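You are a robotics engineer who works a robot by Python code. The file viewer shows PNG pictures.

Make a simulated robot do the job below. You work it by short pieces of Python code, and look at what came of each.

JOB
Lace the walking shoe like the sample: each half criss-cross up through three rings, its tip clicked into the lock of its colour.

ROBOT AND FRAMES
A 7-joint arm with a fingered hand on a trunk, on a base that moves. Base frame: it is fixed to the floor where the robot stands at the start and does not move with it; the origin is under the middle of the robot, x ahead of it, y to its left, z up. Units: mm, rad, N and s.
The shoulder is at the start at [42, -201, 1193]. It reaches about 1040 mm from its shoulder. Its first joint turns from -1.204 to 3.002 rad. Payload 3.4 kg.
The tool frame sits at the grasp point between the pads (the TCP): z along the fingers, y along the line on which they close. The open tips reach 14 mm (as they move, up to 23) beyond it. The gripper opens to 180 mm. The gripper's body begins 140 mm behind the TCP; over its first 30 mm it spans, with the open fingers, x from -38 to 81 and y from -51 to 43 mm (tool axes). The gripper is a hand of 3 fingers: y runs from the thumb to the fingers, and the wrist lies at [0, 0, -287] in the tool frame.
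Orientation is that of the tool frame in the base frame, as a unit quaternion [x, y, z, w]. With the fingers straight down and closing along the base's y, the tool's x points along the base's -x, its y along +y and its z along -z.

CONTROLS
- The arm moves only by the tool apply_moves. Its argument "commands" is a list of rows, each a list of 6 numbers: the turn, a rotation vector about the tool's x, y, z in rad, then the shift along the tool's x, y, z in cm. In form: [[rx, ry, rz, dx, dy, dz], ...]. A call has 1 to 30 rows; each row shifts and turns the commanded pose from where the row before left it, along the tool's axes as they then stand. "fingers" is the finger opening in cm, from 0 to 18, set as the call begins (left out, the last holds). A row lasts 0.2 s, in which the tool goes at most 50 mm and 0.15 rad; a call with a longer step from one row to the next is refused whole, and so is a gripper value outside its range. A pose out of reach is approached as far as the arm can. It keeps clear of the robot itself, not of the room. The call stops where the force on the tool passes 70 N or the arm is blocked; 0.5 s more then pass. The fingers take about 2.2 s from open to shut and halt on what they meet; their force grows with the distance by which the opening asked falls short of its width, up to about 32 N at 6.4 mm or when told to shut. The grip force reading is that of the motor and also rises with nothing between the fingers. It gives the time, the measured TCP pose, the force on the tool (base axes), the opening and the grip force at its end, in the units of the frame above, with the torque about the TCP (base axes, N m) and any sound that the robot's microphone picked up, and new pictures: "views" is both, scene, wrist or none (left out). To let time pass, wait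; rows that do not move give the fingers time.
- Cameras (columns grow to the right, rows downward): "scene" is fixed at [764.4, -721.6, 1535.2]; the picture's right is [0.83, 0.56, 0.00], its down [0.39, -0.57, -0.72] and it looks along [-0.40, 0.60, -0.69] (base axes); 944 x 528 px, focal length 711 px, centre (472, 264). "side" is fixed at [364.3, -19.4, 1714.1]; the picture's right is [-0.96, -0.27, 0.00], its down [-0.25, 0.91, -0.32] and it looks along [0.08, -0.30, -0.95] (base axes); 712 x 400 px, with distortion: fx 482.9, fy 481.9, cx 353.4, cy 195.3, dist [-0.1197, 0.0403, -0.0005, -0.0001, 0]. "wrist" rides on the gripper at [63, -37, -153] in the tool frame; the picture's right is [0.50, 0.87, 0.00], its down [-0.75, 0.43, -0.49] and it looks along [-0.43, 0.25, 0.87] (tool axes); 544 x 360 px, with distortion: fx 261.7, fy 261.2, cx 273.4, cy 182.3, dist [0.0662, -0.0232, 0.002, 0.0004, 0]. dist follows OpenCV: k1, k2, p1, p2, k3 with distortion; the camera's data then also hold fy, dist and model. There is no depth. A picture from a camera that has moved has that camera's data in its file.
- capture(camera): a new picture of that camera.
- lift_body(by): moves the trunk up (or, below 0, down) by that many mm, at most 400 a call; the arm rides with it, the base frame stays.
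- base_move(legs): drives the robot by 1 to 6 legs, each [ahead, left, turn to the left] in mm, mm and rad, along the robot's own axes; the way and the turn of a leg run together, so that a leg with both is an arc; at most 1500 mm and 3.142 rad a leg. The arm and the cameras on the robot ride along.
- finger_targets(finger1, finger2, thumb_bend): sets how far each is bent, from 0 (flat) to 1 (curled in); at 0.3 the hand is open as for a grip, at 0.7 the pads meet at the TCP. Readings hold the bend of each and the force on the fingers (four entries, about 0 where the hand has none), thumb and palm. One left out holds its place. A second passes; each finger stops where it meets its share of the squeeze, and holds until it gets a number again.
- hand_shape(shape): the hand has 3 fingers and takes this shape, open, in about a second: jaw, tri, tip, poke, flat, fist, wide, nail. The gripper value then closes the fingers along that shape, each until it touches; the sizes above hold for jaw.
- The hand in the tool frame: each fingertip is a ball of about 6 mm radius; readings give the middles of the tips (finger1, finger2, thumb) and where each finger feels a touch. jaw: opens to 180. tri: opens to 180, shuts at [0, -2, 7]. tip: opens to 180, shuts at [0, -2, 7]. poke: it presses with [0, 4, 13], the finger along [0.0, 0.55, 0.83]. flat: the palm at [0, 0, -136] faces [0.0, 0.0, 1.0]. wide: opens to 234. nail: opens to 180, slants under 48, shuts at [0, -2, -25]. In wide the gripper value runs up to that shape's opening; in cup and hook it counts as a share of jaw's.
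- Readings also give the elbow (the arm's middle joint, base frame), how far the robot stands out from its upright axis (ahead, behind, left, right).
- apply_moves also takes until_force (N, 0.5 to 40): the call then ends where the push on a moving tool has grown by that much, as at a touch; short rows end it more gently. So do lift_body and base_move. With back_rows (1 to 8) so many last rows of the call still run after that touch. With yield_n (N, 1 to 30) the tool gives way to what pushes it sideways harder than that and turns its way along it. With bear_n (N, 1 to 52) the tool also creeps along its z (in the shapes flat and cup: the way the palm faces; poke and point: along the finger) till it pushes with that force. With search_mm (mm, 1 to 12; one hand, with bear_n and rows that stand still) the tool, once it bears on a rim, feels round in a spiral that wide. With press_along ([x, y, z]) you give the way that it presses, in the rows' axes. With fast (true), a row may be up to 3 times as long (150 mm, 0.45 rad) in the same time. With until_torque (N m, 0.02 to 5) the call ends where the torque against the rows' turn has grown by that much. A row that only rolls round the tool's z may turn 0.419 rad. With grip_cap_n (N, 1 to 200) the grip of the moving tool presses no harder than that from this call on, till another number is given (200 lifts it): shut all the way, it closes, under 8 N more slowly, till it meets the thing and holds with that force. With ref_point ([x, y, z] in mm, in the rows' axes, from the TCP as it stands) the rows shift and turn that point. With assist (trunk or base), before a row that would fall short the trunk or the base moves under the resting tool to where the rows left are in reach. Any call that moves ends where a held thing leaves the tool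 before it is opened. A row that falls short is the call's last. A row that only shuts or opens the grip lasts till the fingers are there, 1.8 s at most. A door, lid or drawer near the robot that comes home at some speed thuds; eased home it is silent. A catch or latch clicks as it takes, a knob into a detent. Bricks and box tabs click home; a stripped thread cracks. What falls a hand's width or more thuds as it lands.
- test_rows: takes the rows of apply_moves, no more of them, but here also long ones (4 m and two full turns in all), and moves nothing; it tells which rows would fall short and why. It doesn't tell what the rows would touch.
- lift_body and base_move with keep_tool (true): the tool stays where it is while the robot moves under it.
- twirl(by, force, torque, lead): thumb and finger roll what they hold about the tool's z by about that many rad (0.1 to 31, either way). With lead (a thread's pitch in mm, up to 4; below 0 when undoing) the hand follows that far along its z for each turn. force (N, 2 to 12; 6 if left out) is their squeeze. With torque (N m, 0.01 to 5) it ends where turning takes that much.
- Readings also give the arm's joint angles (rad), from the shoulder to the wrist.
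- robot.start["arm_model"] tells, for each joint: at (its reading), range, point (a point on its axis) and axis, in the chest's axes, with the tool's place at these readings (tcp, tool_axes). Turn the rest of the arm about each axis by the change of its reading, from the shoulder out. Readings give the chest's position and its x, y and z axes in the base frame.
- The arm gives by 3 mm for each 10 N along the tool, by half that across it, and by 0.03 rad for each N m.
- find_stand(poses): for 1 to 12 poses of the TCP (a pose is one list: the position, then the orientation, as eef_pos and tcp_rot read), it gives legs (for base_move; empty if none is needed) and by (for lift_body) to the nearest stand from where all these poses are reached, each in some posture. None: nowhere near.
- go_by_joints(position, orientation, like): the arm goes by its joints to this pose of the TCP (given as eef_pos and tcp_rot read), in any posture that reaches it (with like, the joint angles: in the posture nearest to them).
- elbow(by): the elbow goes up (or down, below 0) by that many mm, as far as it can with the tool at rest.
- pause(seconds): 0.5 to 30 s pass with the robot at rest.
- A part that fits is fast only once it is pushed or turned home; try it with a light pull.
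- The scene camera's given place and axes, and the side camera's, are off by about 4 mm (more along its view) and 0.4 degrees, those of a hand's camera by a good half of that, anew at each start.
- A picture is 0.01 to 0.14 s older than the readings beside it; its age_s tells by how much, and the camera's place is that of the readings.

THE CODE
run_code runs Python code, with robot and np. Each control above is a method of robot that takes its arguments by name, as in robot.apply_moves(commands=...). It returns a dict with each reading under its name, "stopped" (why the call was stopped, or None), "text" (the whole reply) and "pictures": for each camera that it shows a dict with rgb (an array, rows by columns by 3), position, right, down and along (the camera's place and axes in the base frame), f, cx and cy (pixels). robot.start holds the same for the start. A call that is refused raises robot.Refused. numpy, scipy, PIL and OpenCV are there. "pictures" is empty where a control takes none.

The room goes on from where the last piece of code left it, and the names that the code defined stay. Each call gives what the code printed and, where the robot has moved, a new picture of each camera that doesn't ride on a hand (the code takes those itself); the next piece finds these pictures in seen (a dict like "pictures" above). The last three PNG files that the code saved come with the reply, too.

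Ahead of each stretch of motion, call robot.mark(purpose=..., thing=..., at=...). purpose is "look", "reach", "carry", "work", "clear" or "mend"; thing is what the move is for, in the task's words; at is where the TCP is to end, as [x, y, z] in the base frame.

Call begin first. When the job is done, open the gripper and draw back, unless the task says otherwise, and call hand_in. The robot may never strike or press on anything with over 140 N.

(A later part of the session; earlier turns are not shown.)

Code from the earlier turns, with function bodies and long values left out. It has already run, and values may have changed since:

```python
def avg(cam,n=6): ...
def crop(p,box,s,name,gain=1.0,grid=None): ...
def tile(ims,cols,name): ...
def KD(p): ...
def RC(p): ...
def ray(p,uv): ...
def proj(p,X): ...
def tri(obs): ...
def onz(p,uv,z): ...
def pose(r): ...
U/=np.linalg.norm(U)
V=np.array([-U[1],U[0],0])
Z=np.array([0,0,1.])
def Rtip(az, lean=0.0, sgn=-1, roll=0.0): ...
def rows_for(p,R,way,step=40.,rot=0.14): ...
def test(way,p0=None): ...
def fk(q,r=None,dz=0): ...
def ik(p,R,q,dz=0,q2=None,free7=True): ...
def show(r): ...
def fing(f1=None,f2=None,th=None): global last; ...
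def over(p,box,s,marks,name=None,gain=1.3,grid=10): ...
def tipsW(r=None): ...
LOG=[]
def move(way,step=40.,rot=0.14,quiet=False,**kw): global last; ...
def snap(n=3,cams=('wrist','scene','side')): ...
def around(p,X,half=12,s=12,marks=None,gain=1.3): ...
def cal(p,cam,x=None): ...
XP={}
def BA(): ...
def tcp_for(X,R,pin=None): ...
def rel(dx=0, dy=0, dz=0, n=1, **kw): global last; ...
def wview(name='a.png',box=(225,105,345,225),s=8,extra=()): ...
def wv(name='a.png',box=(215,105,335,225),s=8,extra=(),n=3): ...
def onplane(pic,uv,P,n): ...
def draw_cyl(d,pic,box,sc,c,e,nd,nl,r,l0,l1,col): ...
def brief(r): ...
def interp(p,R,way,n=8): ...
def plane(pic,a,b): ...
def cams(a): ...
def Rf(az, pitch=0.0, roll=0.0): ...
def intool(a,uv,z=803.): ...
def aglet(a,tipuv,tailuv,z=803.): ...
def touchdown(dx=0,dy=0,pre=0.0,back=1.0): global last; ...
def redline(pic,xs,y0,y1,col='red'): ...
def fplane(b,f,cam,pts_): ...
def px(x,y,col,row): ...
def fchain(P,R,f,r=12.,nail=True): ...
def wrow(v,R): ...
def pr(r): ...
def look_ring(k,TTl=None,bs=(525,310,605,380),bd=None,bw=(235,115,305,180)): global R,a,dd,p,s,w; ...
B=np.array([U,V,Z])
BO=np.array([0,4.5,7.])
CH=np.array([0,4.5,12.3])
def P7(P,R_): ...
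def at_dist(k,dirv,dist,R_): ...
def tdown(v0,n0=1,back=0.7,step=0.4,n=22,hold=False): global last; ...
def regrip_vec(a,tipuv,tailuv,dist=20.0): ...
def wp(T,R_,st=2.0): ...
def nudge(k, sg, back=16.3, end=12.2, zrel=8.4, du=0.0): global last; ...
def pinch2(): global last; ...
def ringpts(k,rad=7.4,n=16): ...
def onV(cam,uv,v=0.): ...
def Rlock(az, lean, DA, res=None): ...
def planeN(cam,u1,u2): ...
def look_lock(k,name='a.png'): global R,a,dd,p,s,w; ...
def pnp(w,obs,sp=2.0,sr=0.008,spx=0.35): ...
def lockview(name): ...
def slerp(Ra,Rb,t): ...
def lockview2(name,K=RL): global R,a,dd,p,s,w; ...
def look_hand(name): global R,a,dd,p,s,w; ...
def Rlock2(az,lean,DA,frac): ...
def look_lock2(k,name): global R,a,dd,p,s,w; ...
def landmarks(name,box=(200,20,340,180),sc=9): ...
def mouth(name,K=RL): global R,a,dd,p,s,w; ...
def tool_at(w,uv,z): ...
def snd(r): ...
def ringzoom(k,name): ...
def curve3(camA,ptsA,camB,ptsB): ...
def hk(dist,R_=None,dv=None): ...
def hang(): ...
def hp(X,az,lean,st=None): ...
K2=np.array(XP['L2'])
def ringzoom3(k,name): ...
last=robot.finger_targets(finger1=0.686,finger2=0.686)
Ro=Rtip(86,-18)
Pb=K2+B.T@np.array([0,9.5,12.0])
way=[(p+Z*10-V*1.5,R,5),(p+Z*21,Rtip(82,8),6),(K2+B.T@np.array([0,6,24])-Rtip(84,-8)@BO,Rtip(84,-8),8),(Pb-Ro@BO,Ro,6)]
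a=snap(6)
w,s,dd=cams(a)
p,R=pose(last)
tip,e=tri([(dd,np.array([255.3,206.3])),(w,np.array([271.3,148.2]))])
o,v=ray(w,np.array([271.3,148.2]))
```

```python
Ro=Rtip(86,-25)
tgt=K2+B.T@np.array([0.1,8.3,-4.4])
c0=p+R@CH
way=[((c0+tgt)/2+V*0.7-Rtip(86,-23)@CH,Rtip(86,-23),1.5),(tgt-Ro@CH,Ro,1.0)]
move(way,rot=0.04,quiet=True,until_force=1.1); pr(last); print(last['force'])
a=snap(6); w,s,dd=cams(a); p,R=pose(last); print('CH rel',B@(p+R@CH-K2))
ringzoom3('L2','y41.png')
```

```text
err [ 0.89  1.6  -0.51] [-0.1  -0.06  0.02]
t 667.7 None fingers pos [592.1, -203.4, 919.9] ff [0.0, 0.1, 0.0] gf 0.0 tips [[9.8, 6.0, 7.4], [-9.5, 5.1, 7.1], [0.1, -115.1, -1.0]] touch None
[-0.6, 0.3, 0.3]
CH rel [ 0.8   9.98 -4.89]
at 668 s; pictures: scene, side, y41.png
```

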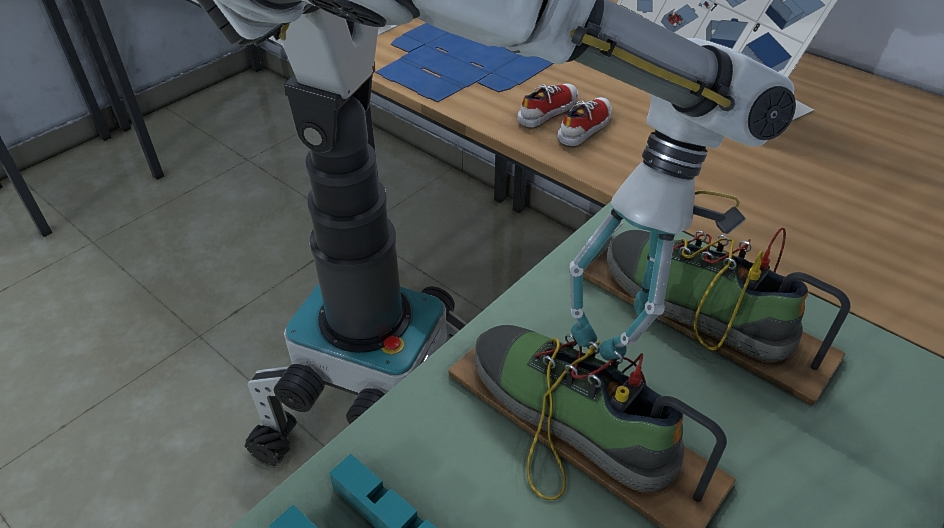

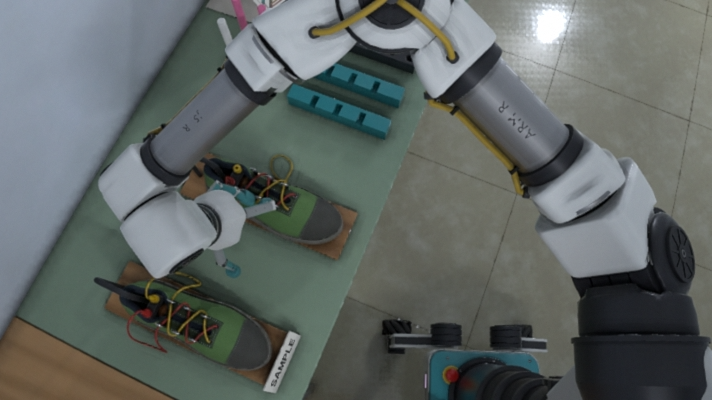

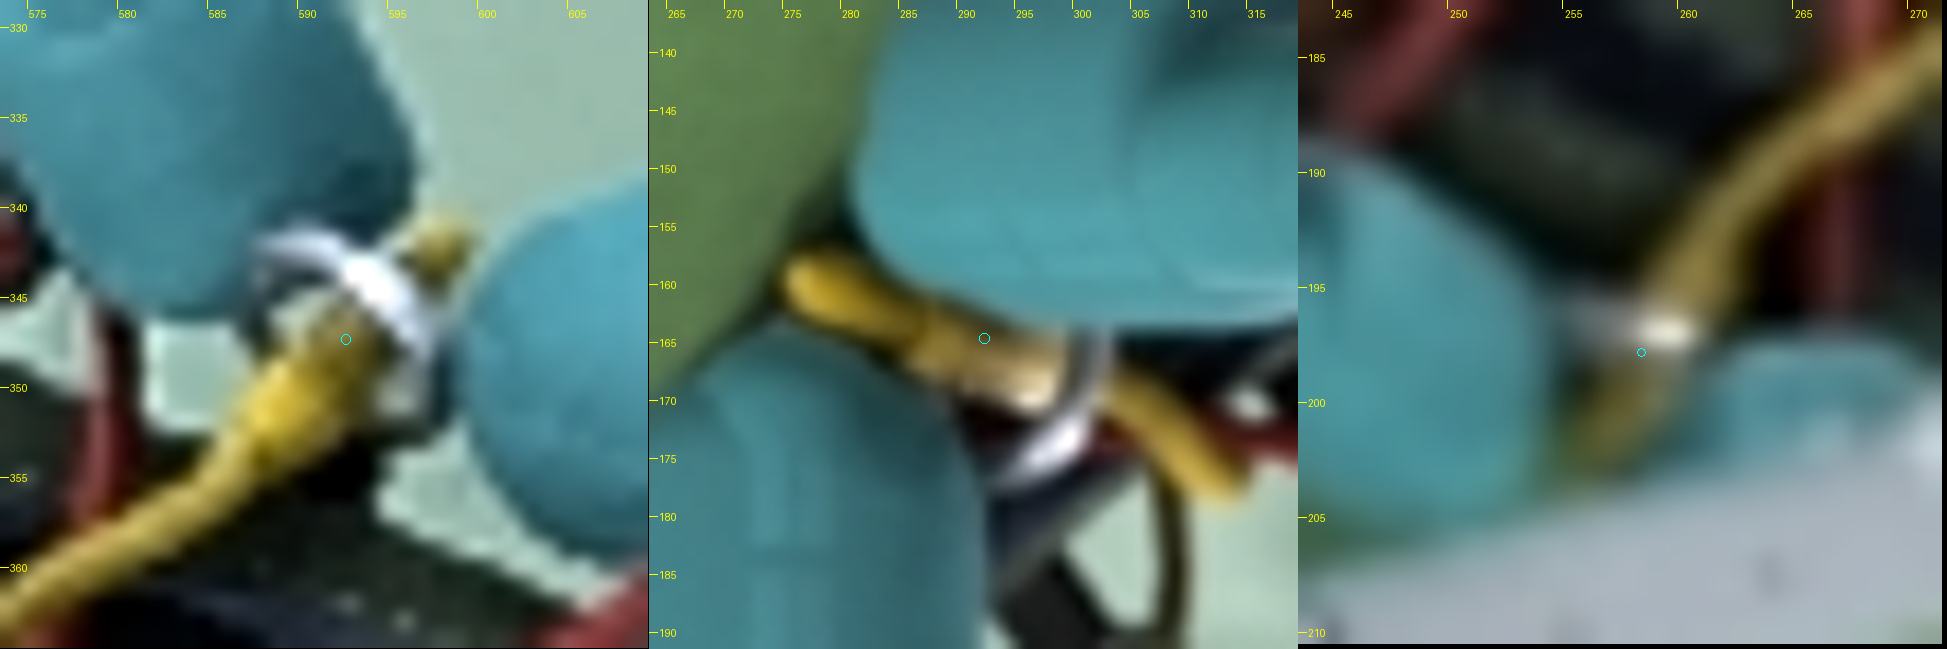

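```python
tip,e=tri([(s,np.array([599.2,341.0])),(w,np.array([275.2,159.0]))]); print('tip-ring',B@(tip-K2),e,'tool',R.T@(tip-p))
o,v=ray(w,np.array([286.8,164.7]))
for zz in (-3,-3.3,-4): X=o+v*(K2[2]+zz-o[2])/v[2]; print('shoulder',B@(X-K2),R.T@(X-p))
print('cam in tool',R.T@(np.array(w['position'])-p), 'nominal',R.T@(np.array(a['wrist']['position'])-p))
for o_ in LOG[-8:]:
    p_,R_=pose(o_['r']); print(R_.T@(np.array(o_['wrist']['position'])-p_))
```

```text
tip-ring [-0.96 14.23 -2.07] [array([-0.24, -0.25]), array([ 0.22, -0.52])] tool [-1.52  1.77  7.9 ]
shoulder [-2.82  1.64 -3.  ] [-4.06 12.67 14.03]
shoulder [-2.95  1.37 -3.3 ] [-4.2  12.78 14.41]
shoulder [-3.26  0.74 -4.  ] [-4.55 13.04 15.31]
cam in tool [  61.34  -36.04 -154.61] nominal [  62.05  -35.11 -154.06]
[  61.93  -36.82 -153.86]
[  61.97  -36.91 -153.85]
[  61.72  -37.16 -153.69]
[  61.74  -38.36 -153.88]
[  61.84  -36.3  -153.23]
[  62.59  -36.49 -155.14]
[  63.99  -36.71 -151.5 ]
[  62.05  -35.11 -154.06]
at 668 s; pictures: none, as the robot has not moved
```

```python
last=robot.apply_moves(commands=[wrow(-V*0.7-U*0.75,R)]*2+[wrow(-V*0.5,R)]*7+[wrow(-V*0.01,R)],until_force=1.0); pr(last); print(last['force'])
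a=snap(6); w,s,dd=cams(a); p,R=pose(last); print('CH rel',B@(p+R@CH-K2))
ringzoom3('L2','y42.png')
```

```text
t 670.8 stopped in row 10: the force on the tool changed by as much as was asked; the commanded pose now lies on the row's line, as far along as the tool got fingers pos [589.7, -208.9, 920.1] ff [0.2, 1.4, 0.1] gf 1.1 tips [[10.2, 4.6, 7.0], [-8.6, 5.8, 6.4], [0.1, -115.1, -1.0]] touch [None, [-6.3, 9.9, 9.0], None]
[-0.6, 1.4, 0.4]
CH rel [-0.91  4.23 -4.69]
at 671 s; pictures: scene, side, y42.png
```

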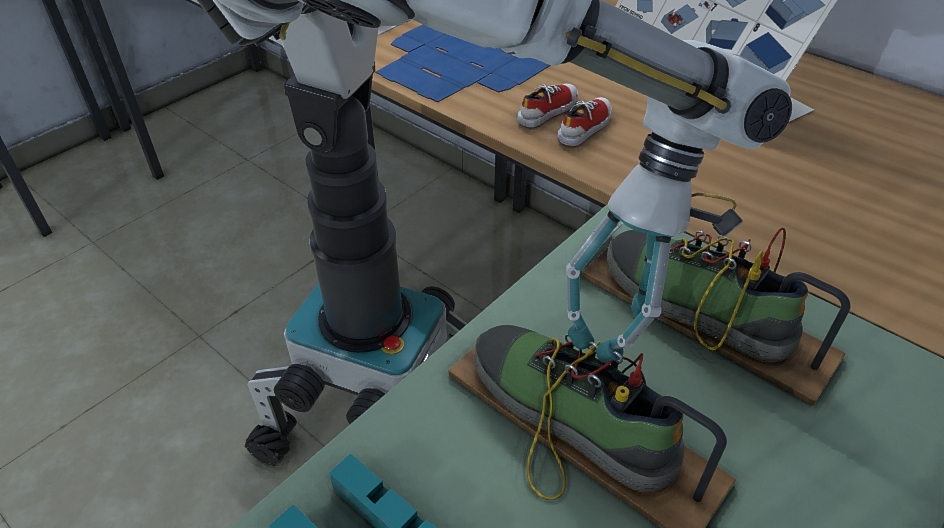

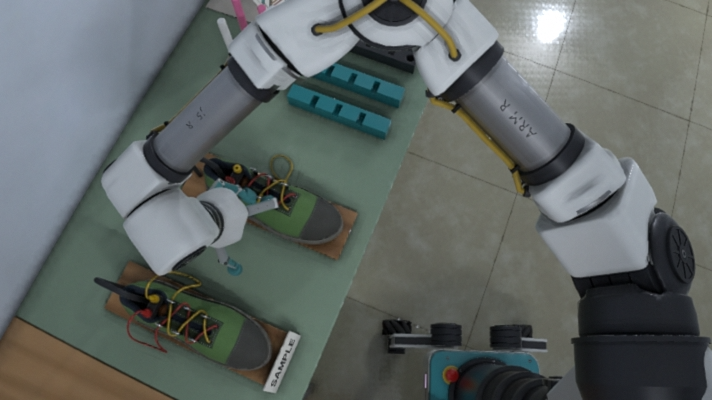

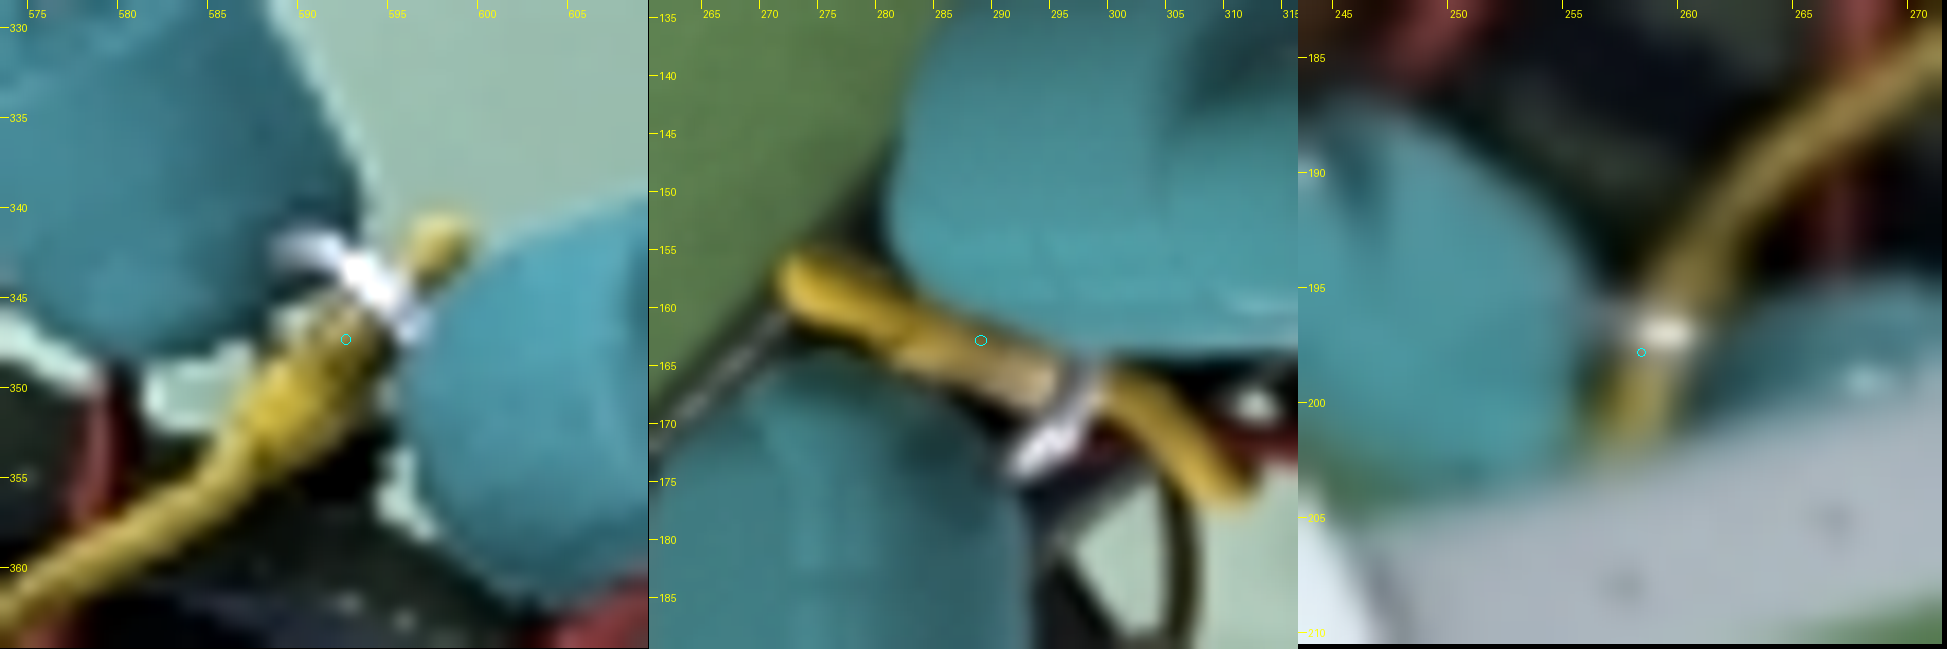

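```python
last=robot.finger_targets(finger1=0.703,finger2=0.703); pr(last); print(last['force'])
a=snap(6); w,s,dd=cams(a); p,R=pose(last); print('CH rel',B@(p+R@CH-K2))
ringzoom3('L2','y43.png')
```

```text
t 672.0 None fingers pos [589.9, -209.2, 920.2] ff [2.9, 3.4, 0.0] gf 3.6 tips [[6.7, 3.5, 8.3], [-6.4, 2.4, 8.0], [0.1, -115.1, -1.0]] touch [[3.8, 3.5, 9.5], [-2.8, 4.2, 9.9], None]
[0.2, 1.7, 0.8]
CH rel [-0.67  3.95 -4.59]
at 672 s; pictures: scene, side, y43.png
```

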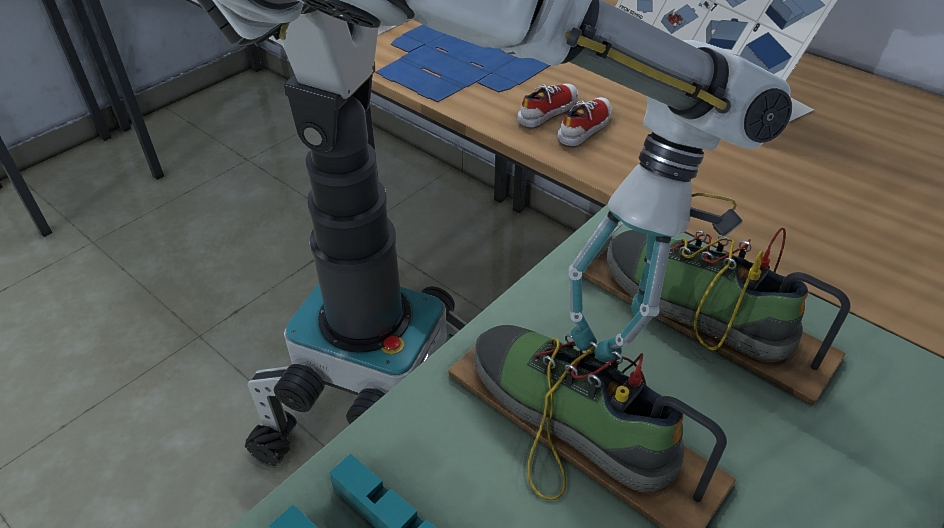

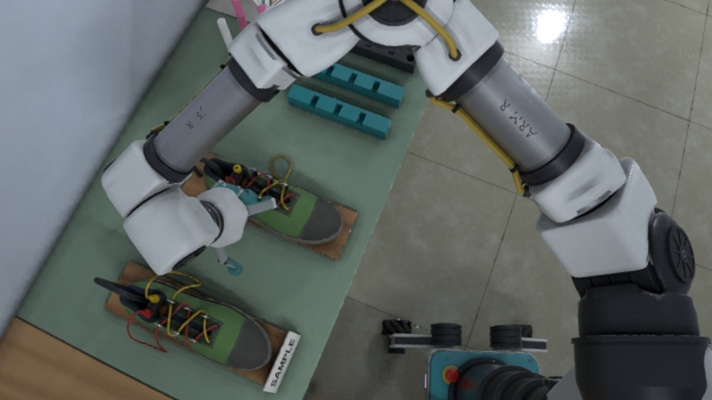

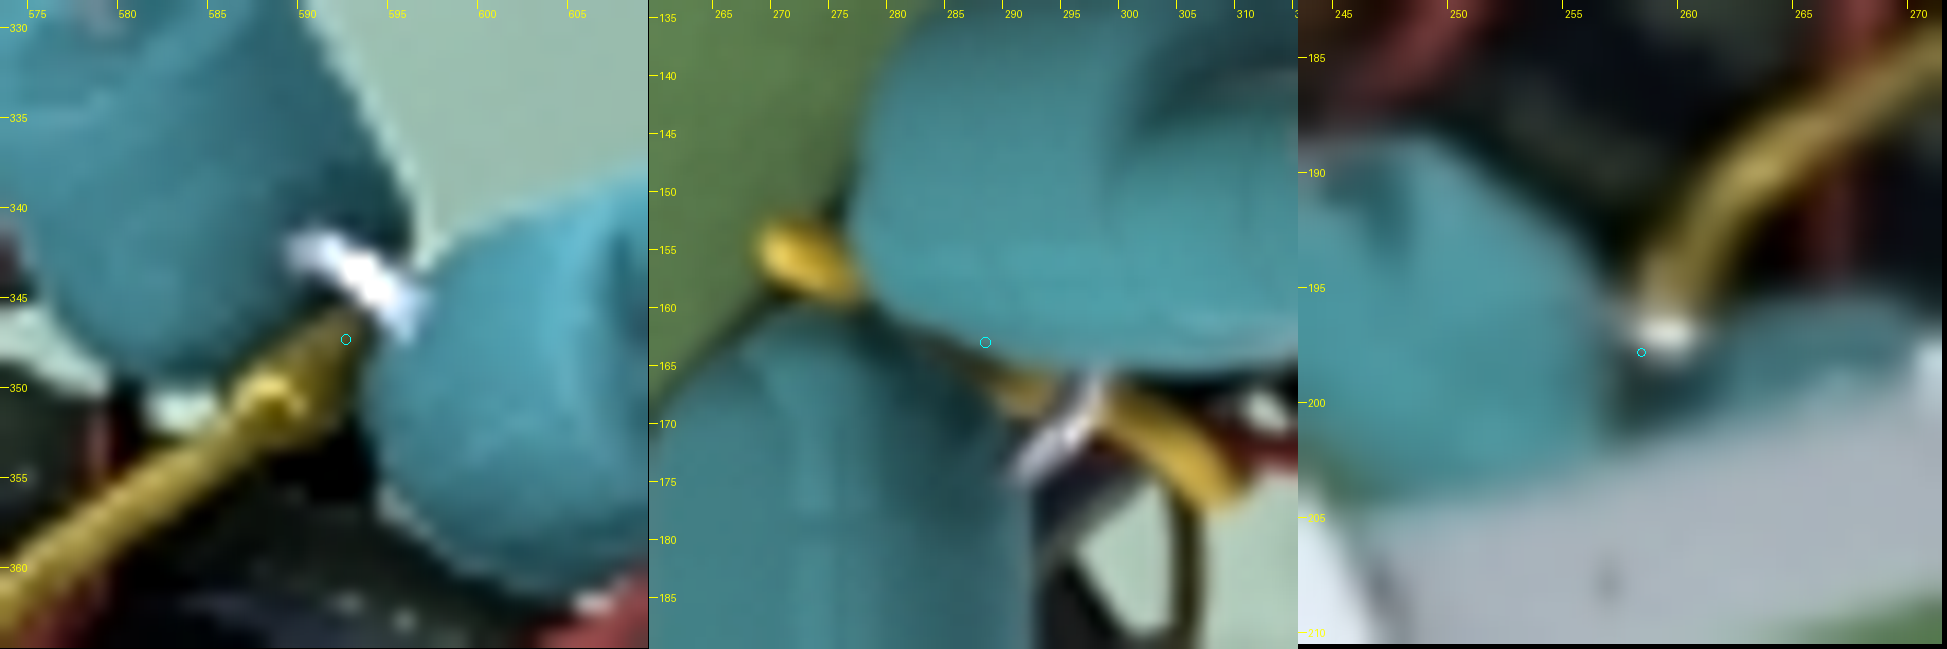

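```python
robot.mark(purpose='work',thing='draw the yellow lace through the second ring on the left',at=[640,-60,1190])
last=robot.apply_moves(commands=[wrow(V*1.0+Z*0.5,R)]*4+[[0]*6]*2); pr(last); print(last['mean force'])
last=robot.finger_targets(finger1=0.726,finger2=0.726); pr(last); print(last['force'])
a=snap(6); w,s,dd=cams(a); p,R=pose(last); print('CH rel',B@(p+R@CH-K2))
ringzoom3('L2','y44.png')
```

```text
t 673.3 None fingers pos [590.6, -204.3, 921.7] ff [2.8, 2.9, 0.1] gf 2.5 tips [[6.7, 3.5, 8.3], [-7.6, 3.7, 8.2], [0.1, -115.1, -1.0]] touch [[1.2, 4.0, 9.7], [-1.9, 4.2, 10.1], None]
[-0.43, -0.23, -0.06]
t 674.1 None fingers pos [590.7, -204.3, 921.6] ff [3.4, 3.5, 0.0] gf 3.2 tips [[6.8, 3.1, 7.4], [-6.0, 3.0, 8.1], [0.1, -115.1, -1.0]] touch [[3.2, 2.5, 9.6], [-2.1, 1.6, 9.5], None]
[0.2, -0.2, -0.8]
CH rel [-0.48  8.91 -3.19]
at 674 s; pictures: scene, side, y44.png
```

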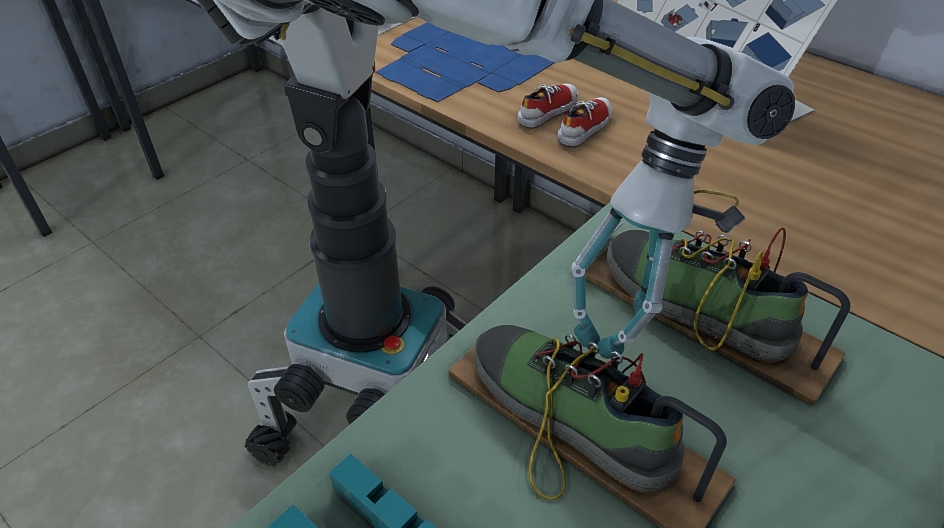

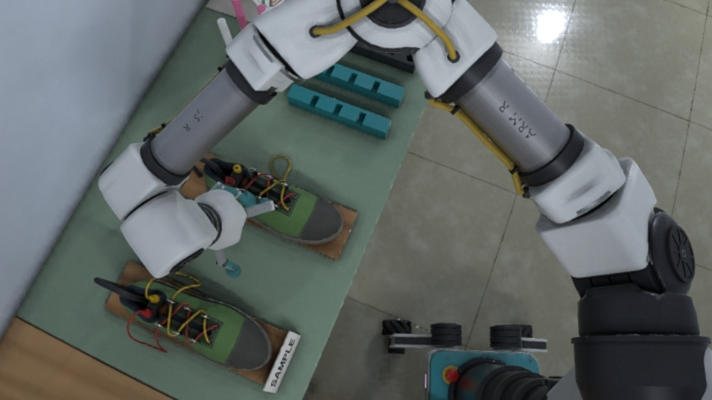

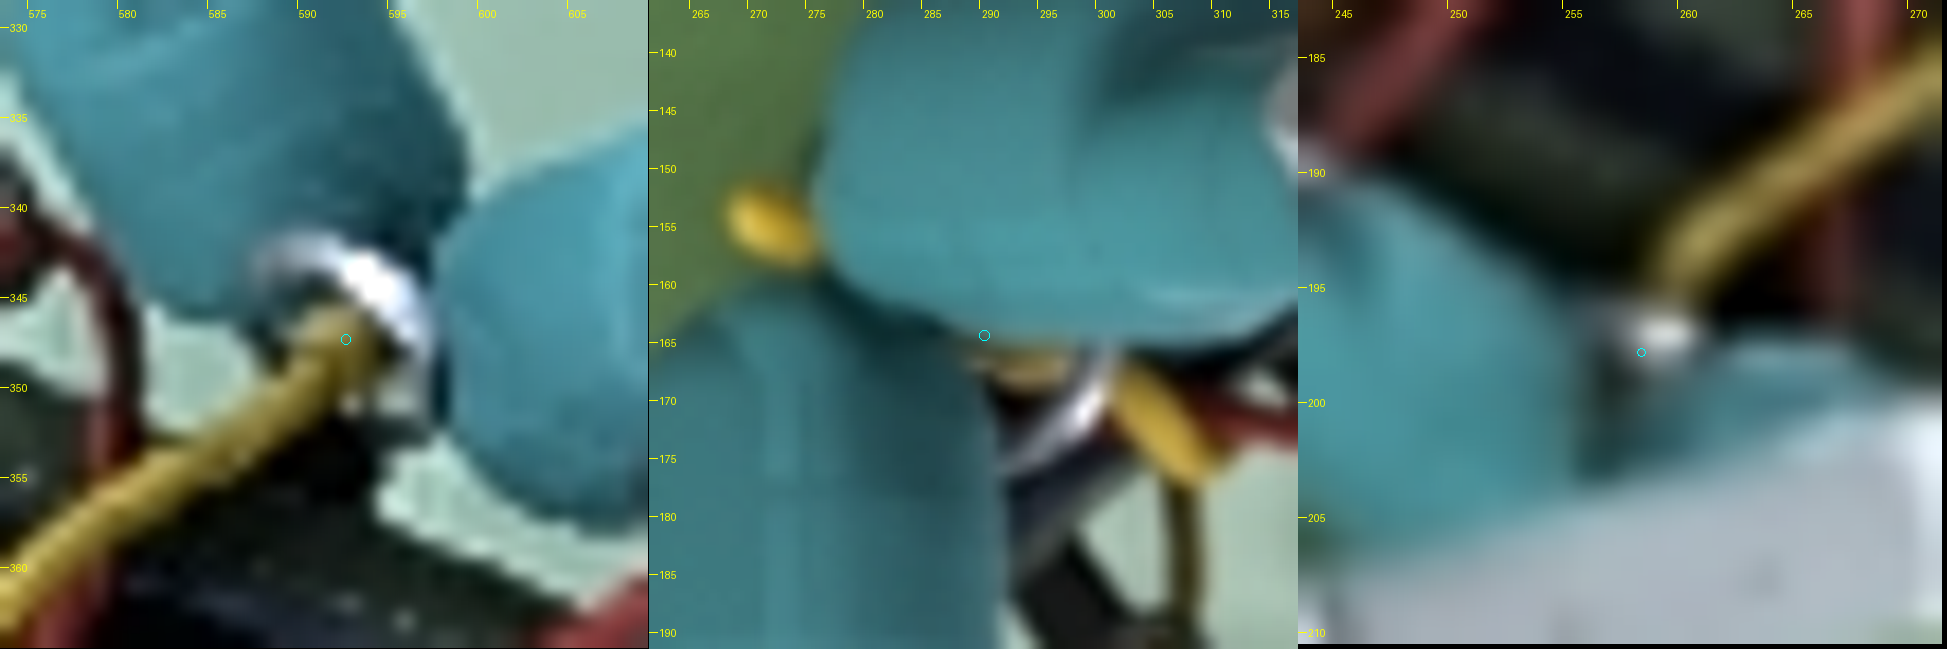

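```python
CHd=np.array([0,3,10.])
def cp(k,off,az,lean,st): R_=Rtip(az,lean); return (np.array(XP[k])+B.T@np.array(off,float)-R_@CHd,R_,st)
d2=np.array([0.22,0.36,0.906])
way=[cp('L2',(0,18,0),86,-22,3),cp('L2',(0,28,4),85,-13,5),cp('L2',(3,40,20),83,0,8),cp('L2',(12,52,60),80,15,12),cp('L2',d2*150,76,25,16),cp('L2',d2*240,74,28,18)]
test(way+[cp('L2',d2*350,74,28,18)])
move(way,rot=0.09,quiet=True); pr(last)
a=snap(6); w,s,dd=cams(a); p,R=pose(last)
tile([crop(a['scene'],(505,310,645,450),6.5,None,1.5,10),crop(a['wrist'],(200,90,400,290),4.5,None,1.3,20)],2,'y45.png')
```

```text
every row is in reach
fingertips at the last pose, as now bent (base frame): [[688.0, -110.0, 1235.0], [675.0, -107.0, 1235.0], [708.0, -12.0, 1298.0]]
  err [-0.88 -0.13  0.06] [ 0.16 -0.    0.25]
t 679.1 None fingers pos [651.0, -145.3, 1143.3] ff [3.5, 3.6, 0.0] gf 3.9 tips [[6.8, 3.1, 7.4], [-6.0, 3.0, 8.1], [0.1, -115.1, -1.0]] touch [[3.3, 3.5, 9.9], [-2.2, 2.7, 9.0], None]
at 679 s; pictures: scene, side, y45.png
```

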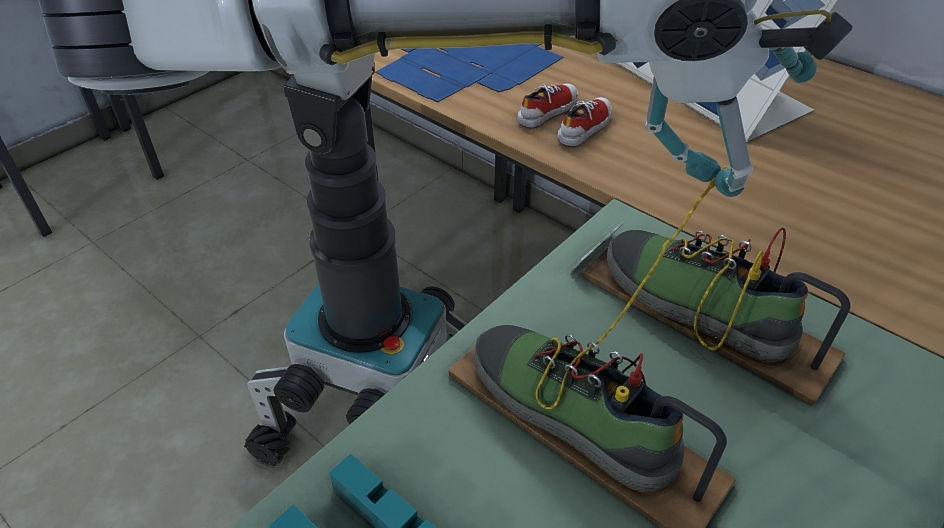

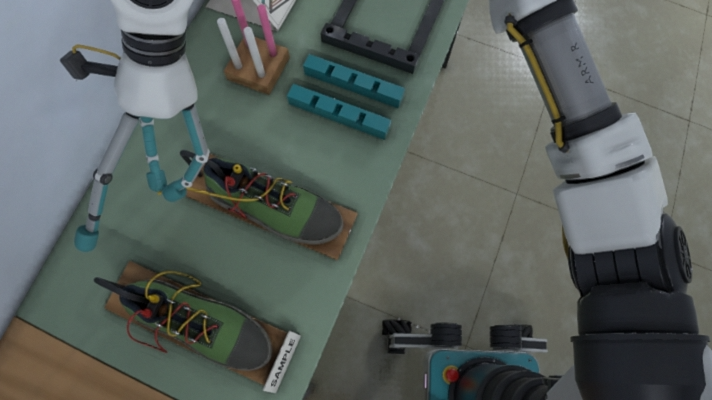

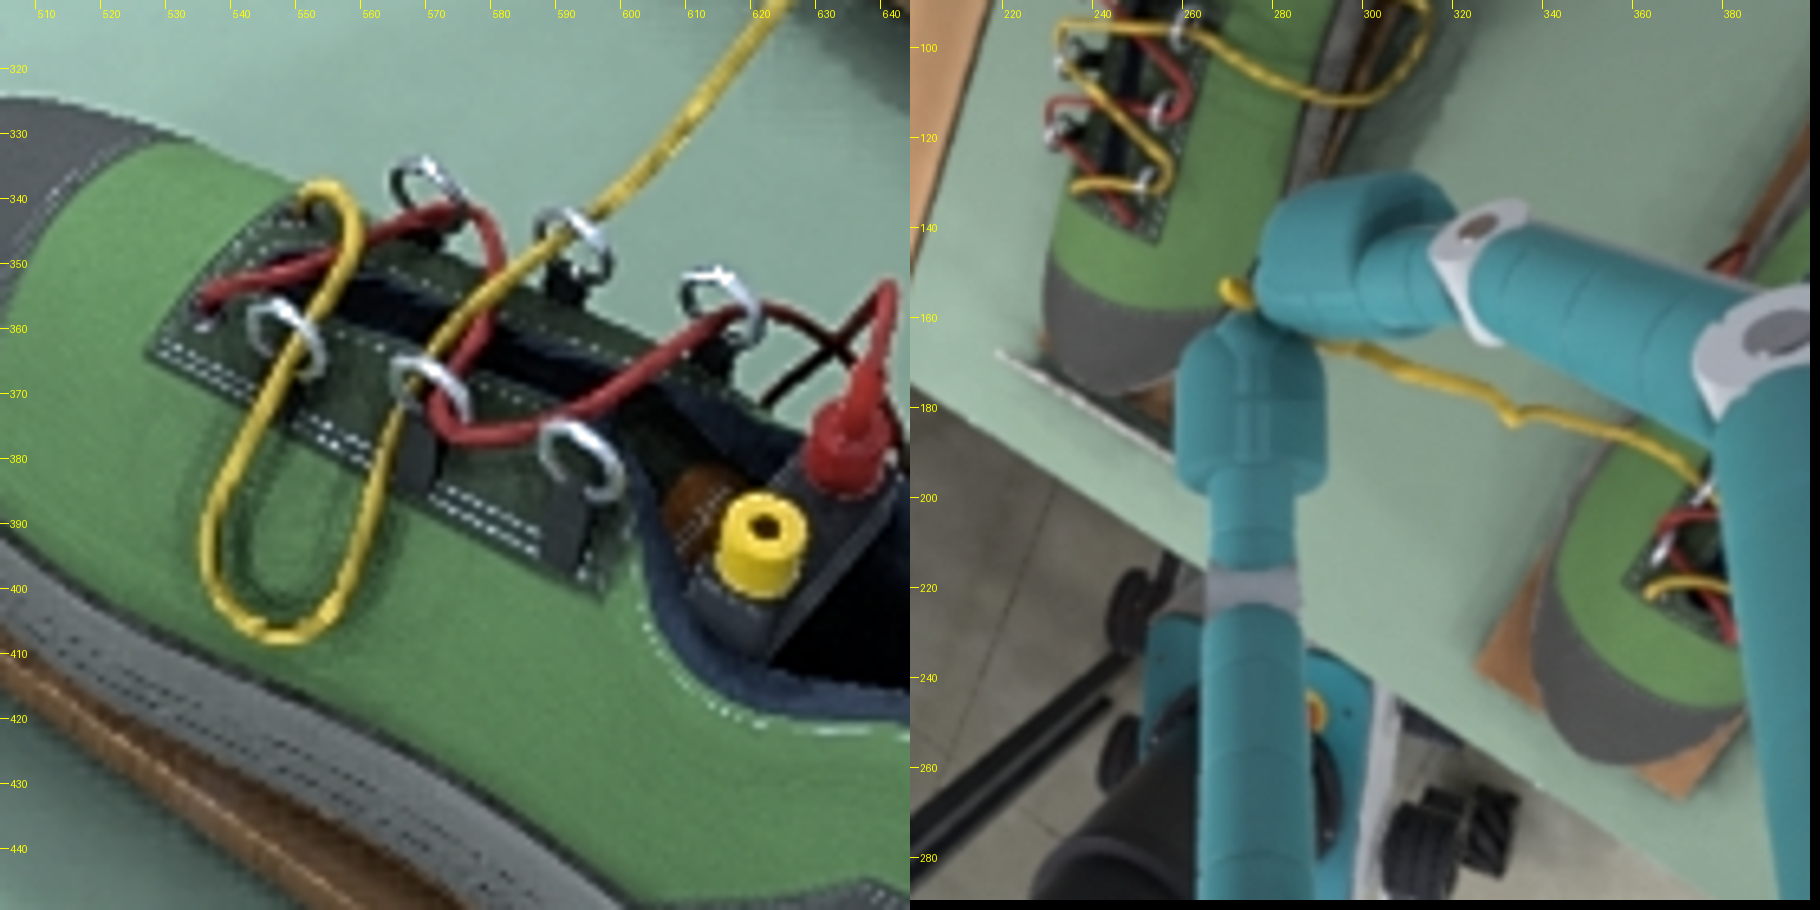

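```python
move([cp('L2',d2*318,74,28,16)],quiet=True); pr(last)
move([cp('L2',d2*360,74,28,2)],quiet=True,until_force=0.7); pr(last); print(last['force'])
a=snap(6); w,s,dd=cams(a); p,R=pose(last); print('dist',np.linalg.norm(p+R@CHd-K2))
tile([crop(a['scene'],(520,320,630,410),9,None,1.5,10),crop(a['side'],(225,155,315,225),10,None,1.5,10)],2,'y46.png')
```

```text
err [1.65 0.   0.39] [-0.2  -0.12 -0.5 ]
t 680.6 None fingers pos [674.0, -119.4, 1214.3] ff [3.3, 3.6, 0.0] gf 2.8 tips [[6.8, 3.1, 7.4], [-6.0, 3.0, 8.1], [0.1, -115.1, -1.0]] touch [[2.6, 2.6, 9.8], [-1.8, 3.0, 9.1], None]
  err [-2.67 -1.77 -6.36] [-0.06  0.05  0.13]
t 685.3 stopped in row 21: the held thing left the tool; the commanded pose is now the measured one fingers pos [680.7, -107.3, 1245.6] ff [0.1, 0.0, 0.1] gf 0.0 tips [[3.2, 3.5, 7.4], [-3.9, 3.2, 7.1], [0.1, -115.1, -1.0]] touch None
[0.0, -0.4, 0.6]
dist 352.7300466992855
at 688 s; pictures: scene, side, y46.png
```

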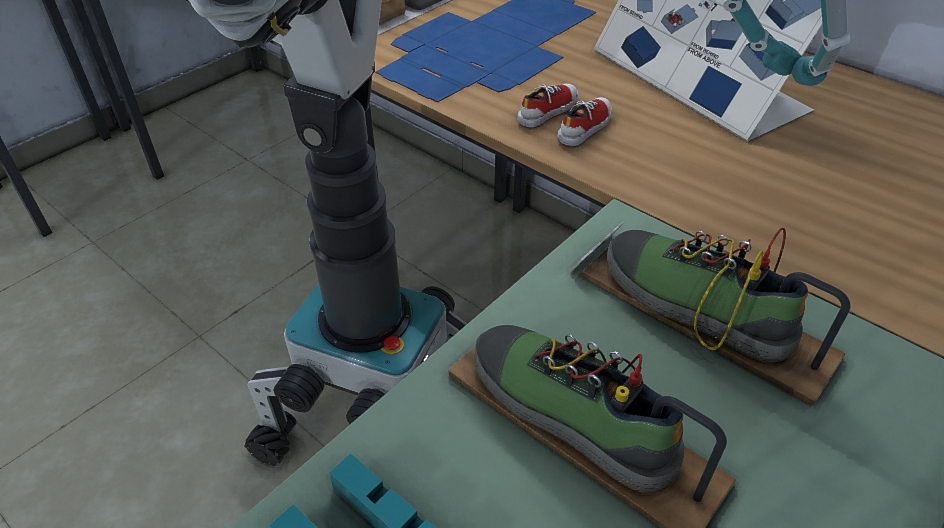

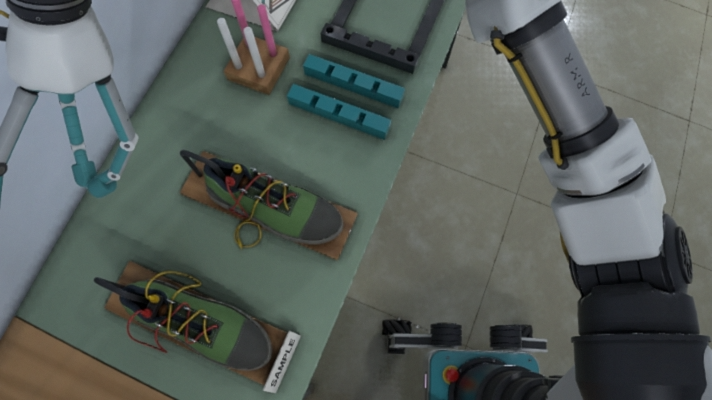

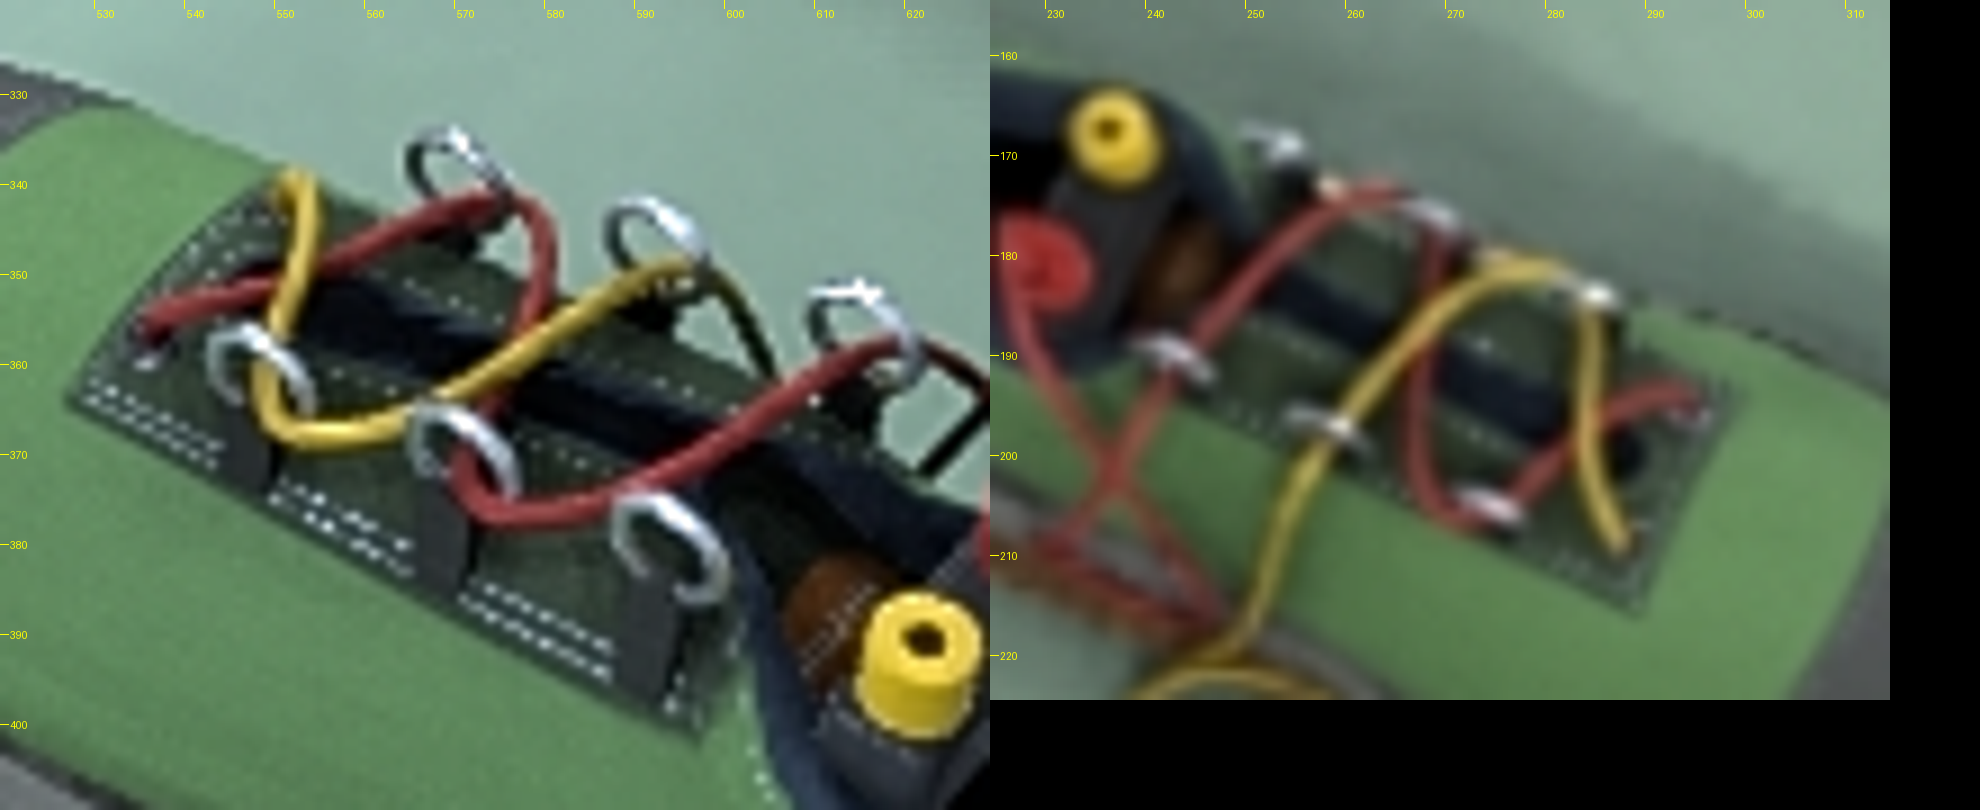

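```python
print(snd(last))
a=snap(10); w,s,dd=cams(a); p,R=pose(last)
tile([crop(a['side'],(215,190,290,262),13,None,1.5,5),crop(a['wrist'],(0,0,544,360),1.7,None,1.3,50)],2,'y47.png')
```

```text
['heard: thud']
at 688 s; pictures: y47.png
```

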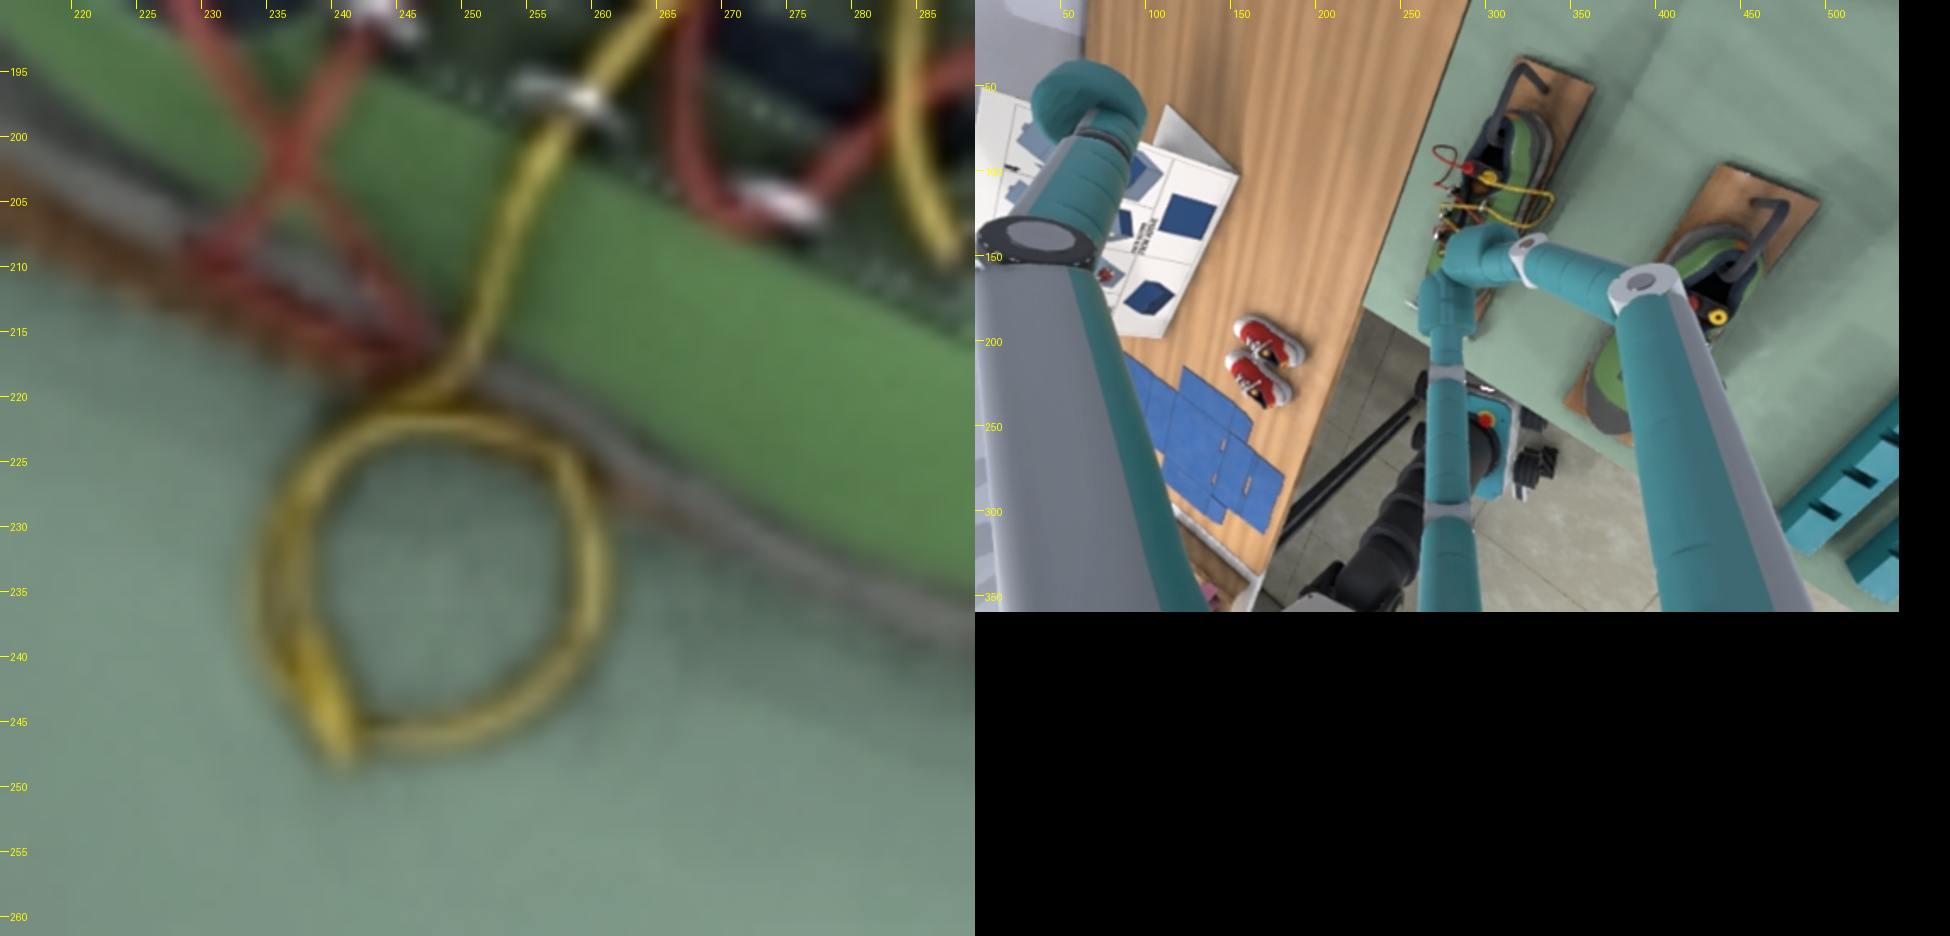

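```python
C0=(np.array(XP['L1'])+np.array(XP['R1']))/2; C0[2]=0
def uvz(X): return B@(np.array(X)-C0)
ty=onz(dd,np.array([241,248.3]),804); by=onz(dd,np.array([236.3,237.0]),804); d=(ty-by)/np.linalg.norm(ty-by)
print('tip',ty,uvz(ty),'tail',by,uvz(by),np.degrees(np.arctan2(d[1],d[0])),np.linalg.norm(ty-by))
for uv in [(247,222),(258,225),(259,238),(250,245.5),(235,235)]: print(uv,uvz(onz(dd,np.array(uv,float),802)))
for i in (149,162):
    r=LOG[i]['r']; p_,R_=pose(r)
    for t in r['touch']:
        if t is not None: print(i,'touch',uvz(p_+R_@np.array(t)))
print({k:np.round(uvz(XP[k]),1) for k in ('L1','L2','L3','R3','Rlock','Ylock')})
crop(a['side'],(80,180,340,400),4.5,'y48.png',1.4,20)
```

```text
tip [ 620.15 -145.04  804.  ] [ 50.08 101.7  804.  ] tail [ 636.52 -163.58  804.  ] [ 68.59  85.3  804.  ] 131.43142830430375 24.72932876518871
(247, 222) [ 63.41  49.76 802.  ]
(258, 225) [ 40.72  46.73 802.  ]
(259, 238) [ 27.44  69.41 802.  ]
(250, 245.5) [ 37.01  89.65 802.  ]
(235, 235) [ 73.39  82.49 802.  ]
149 touch [ 42.37  46.51 841.09]
162 touch [ 66.48  29.48 884.61]
{'L1': array([ -0.1,  20.8, 906.1]), 'L2': array([ 29.1,  21.1, 915.6]), 'L3': array([ 57.9,  21. , 922.6]), 'R3': array([ 58.1, -20.8, 922.8]), 'Rlock': array([ 87.8,  13.2, 923.6]), 'Ylock': array([ 87.9, -12.5, 923.4])}
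at 688 s; pictures: y48.png
```

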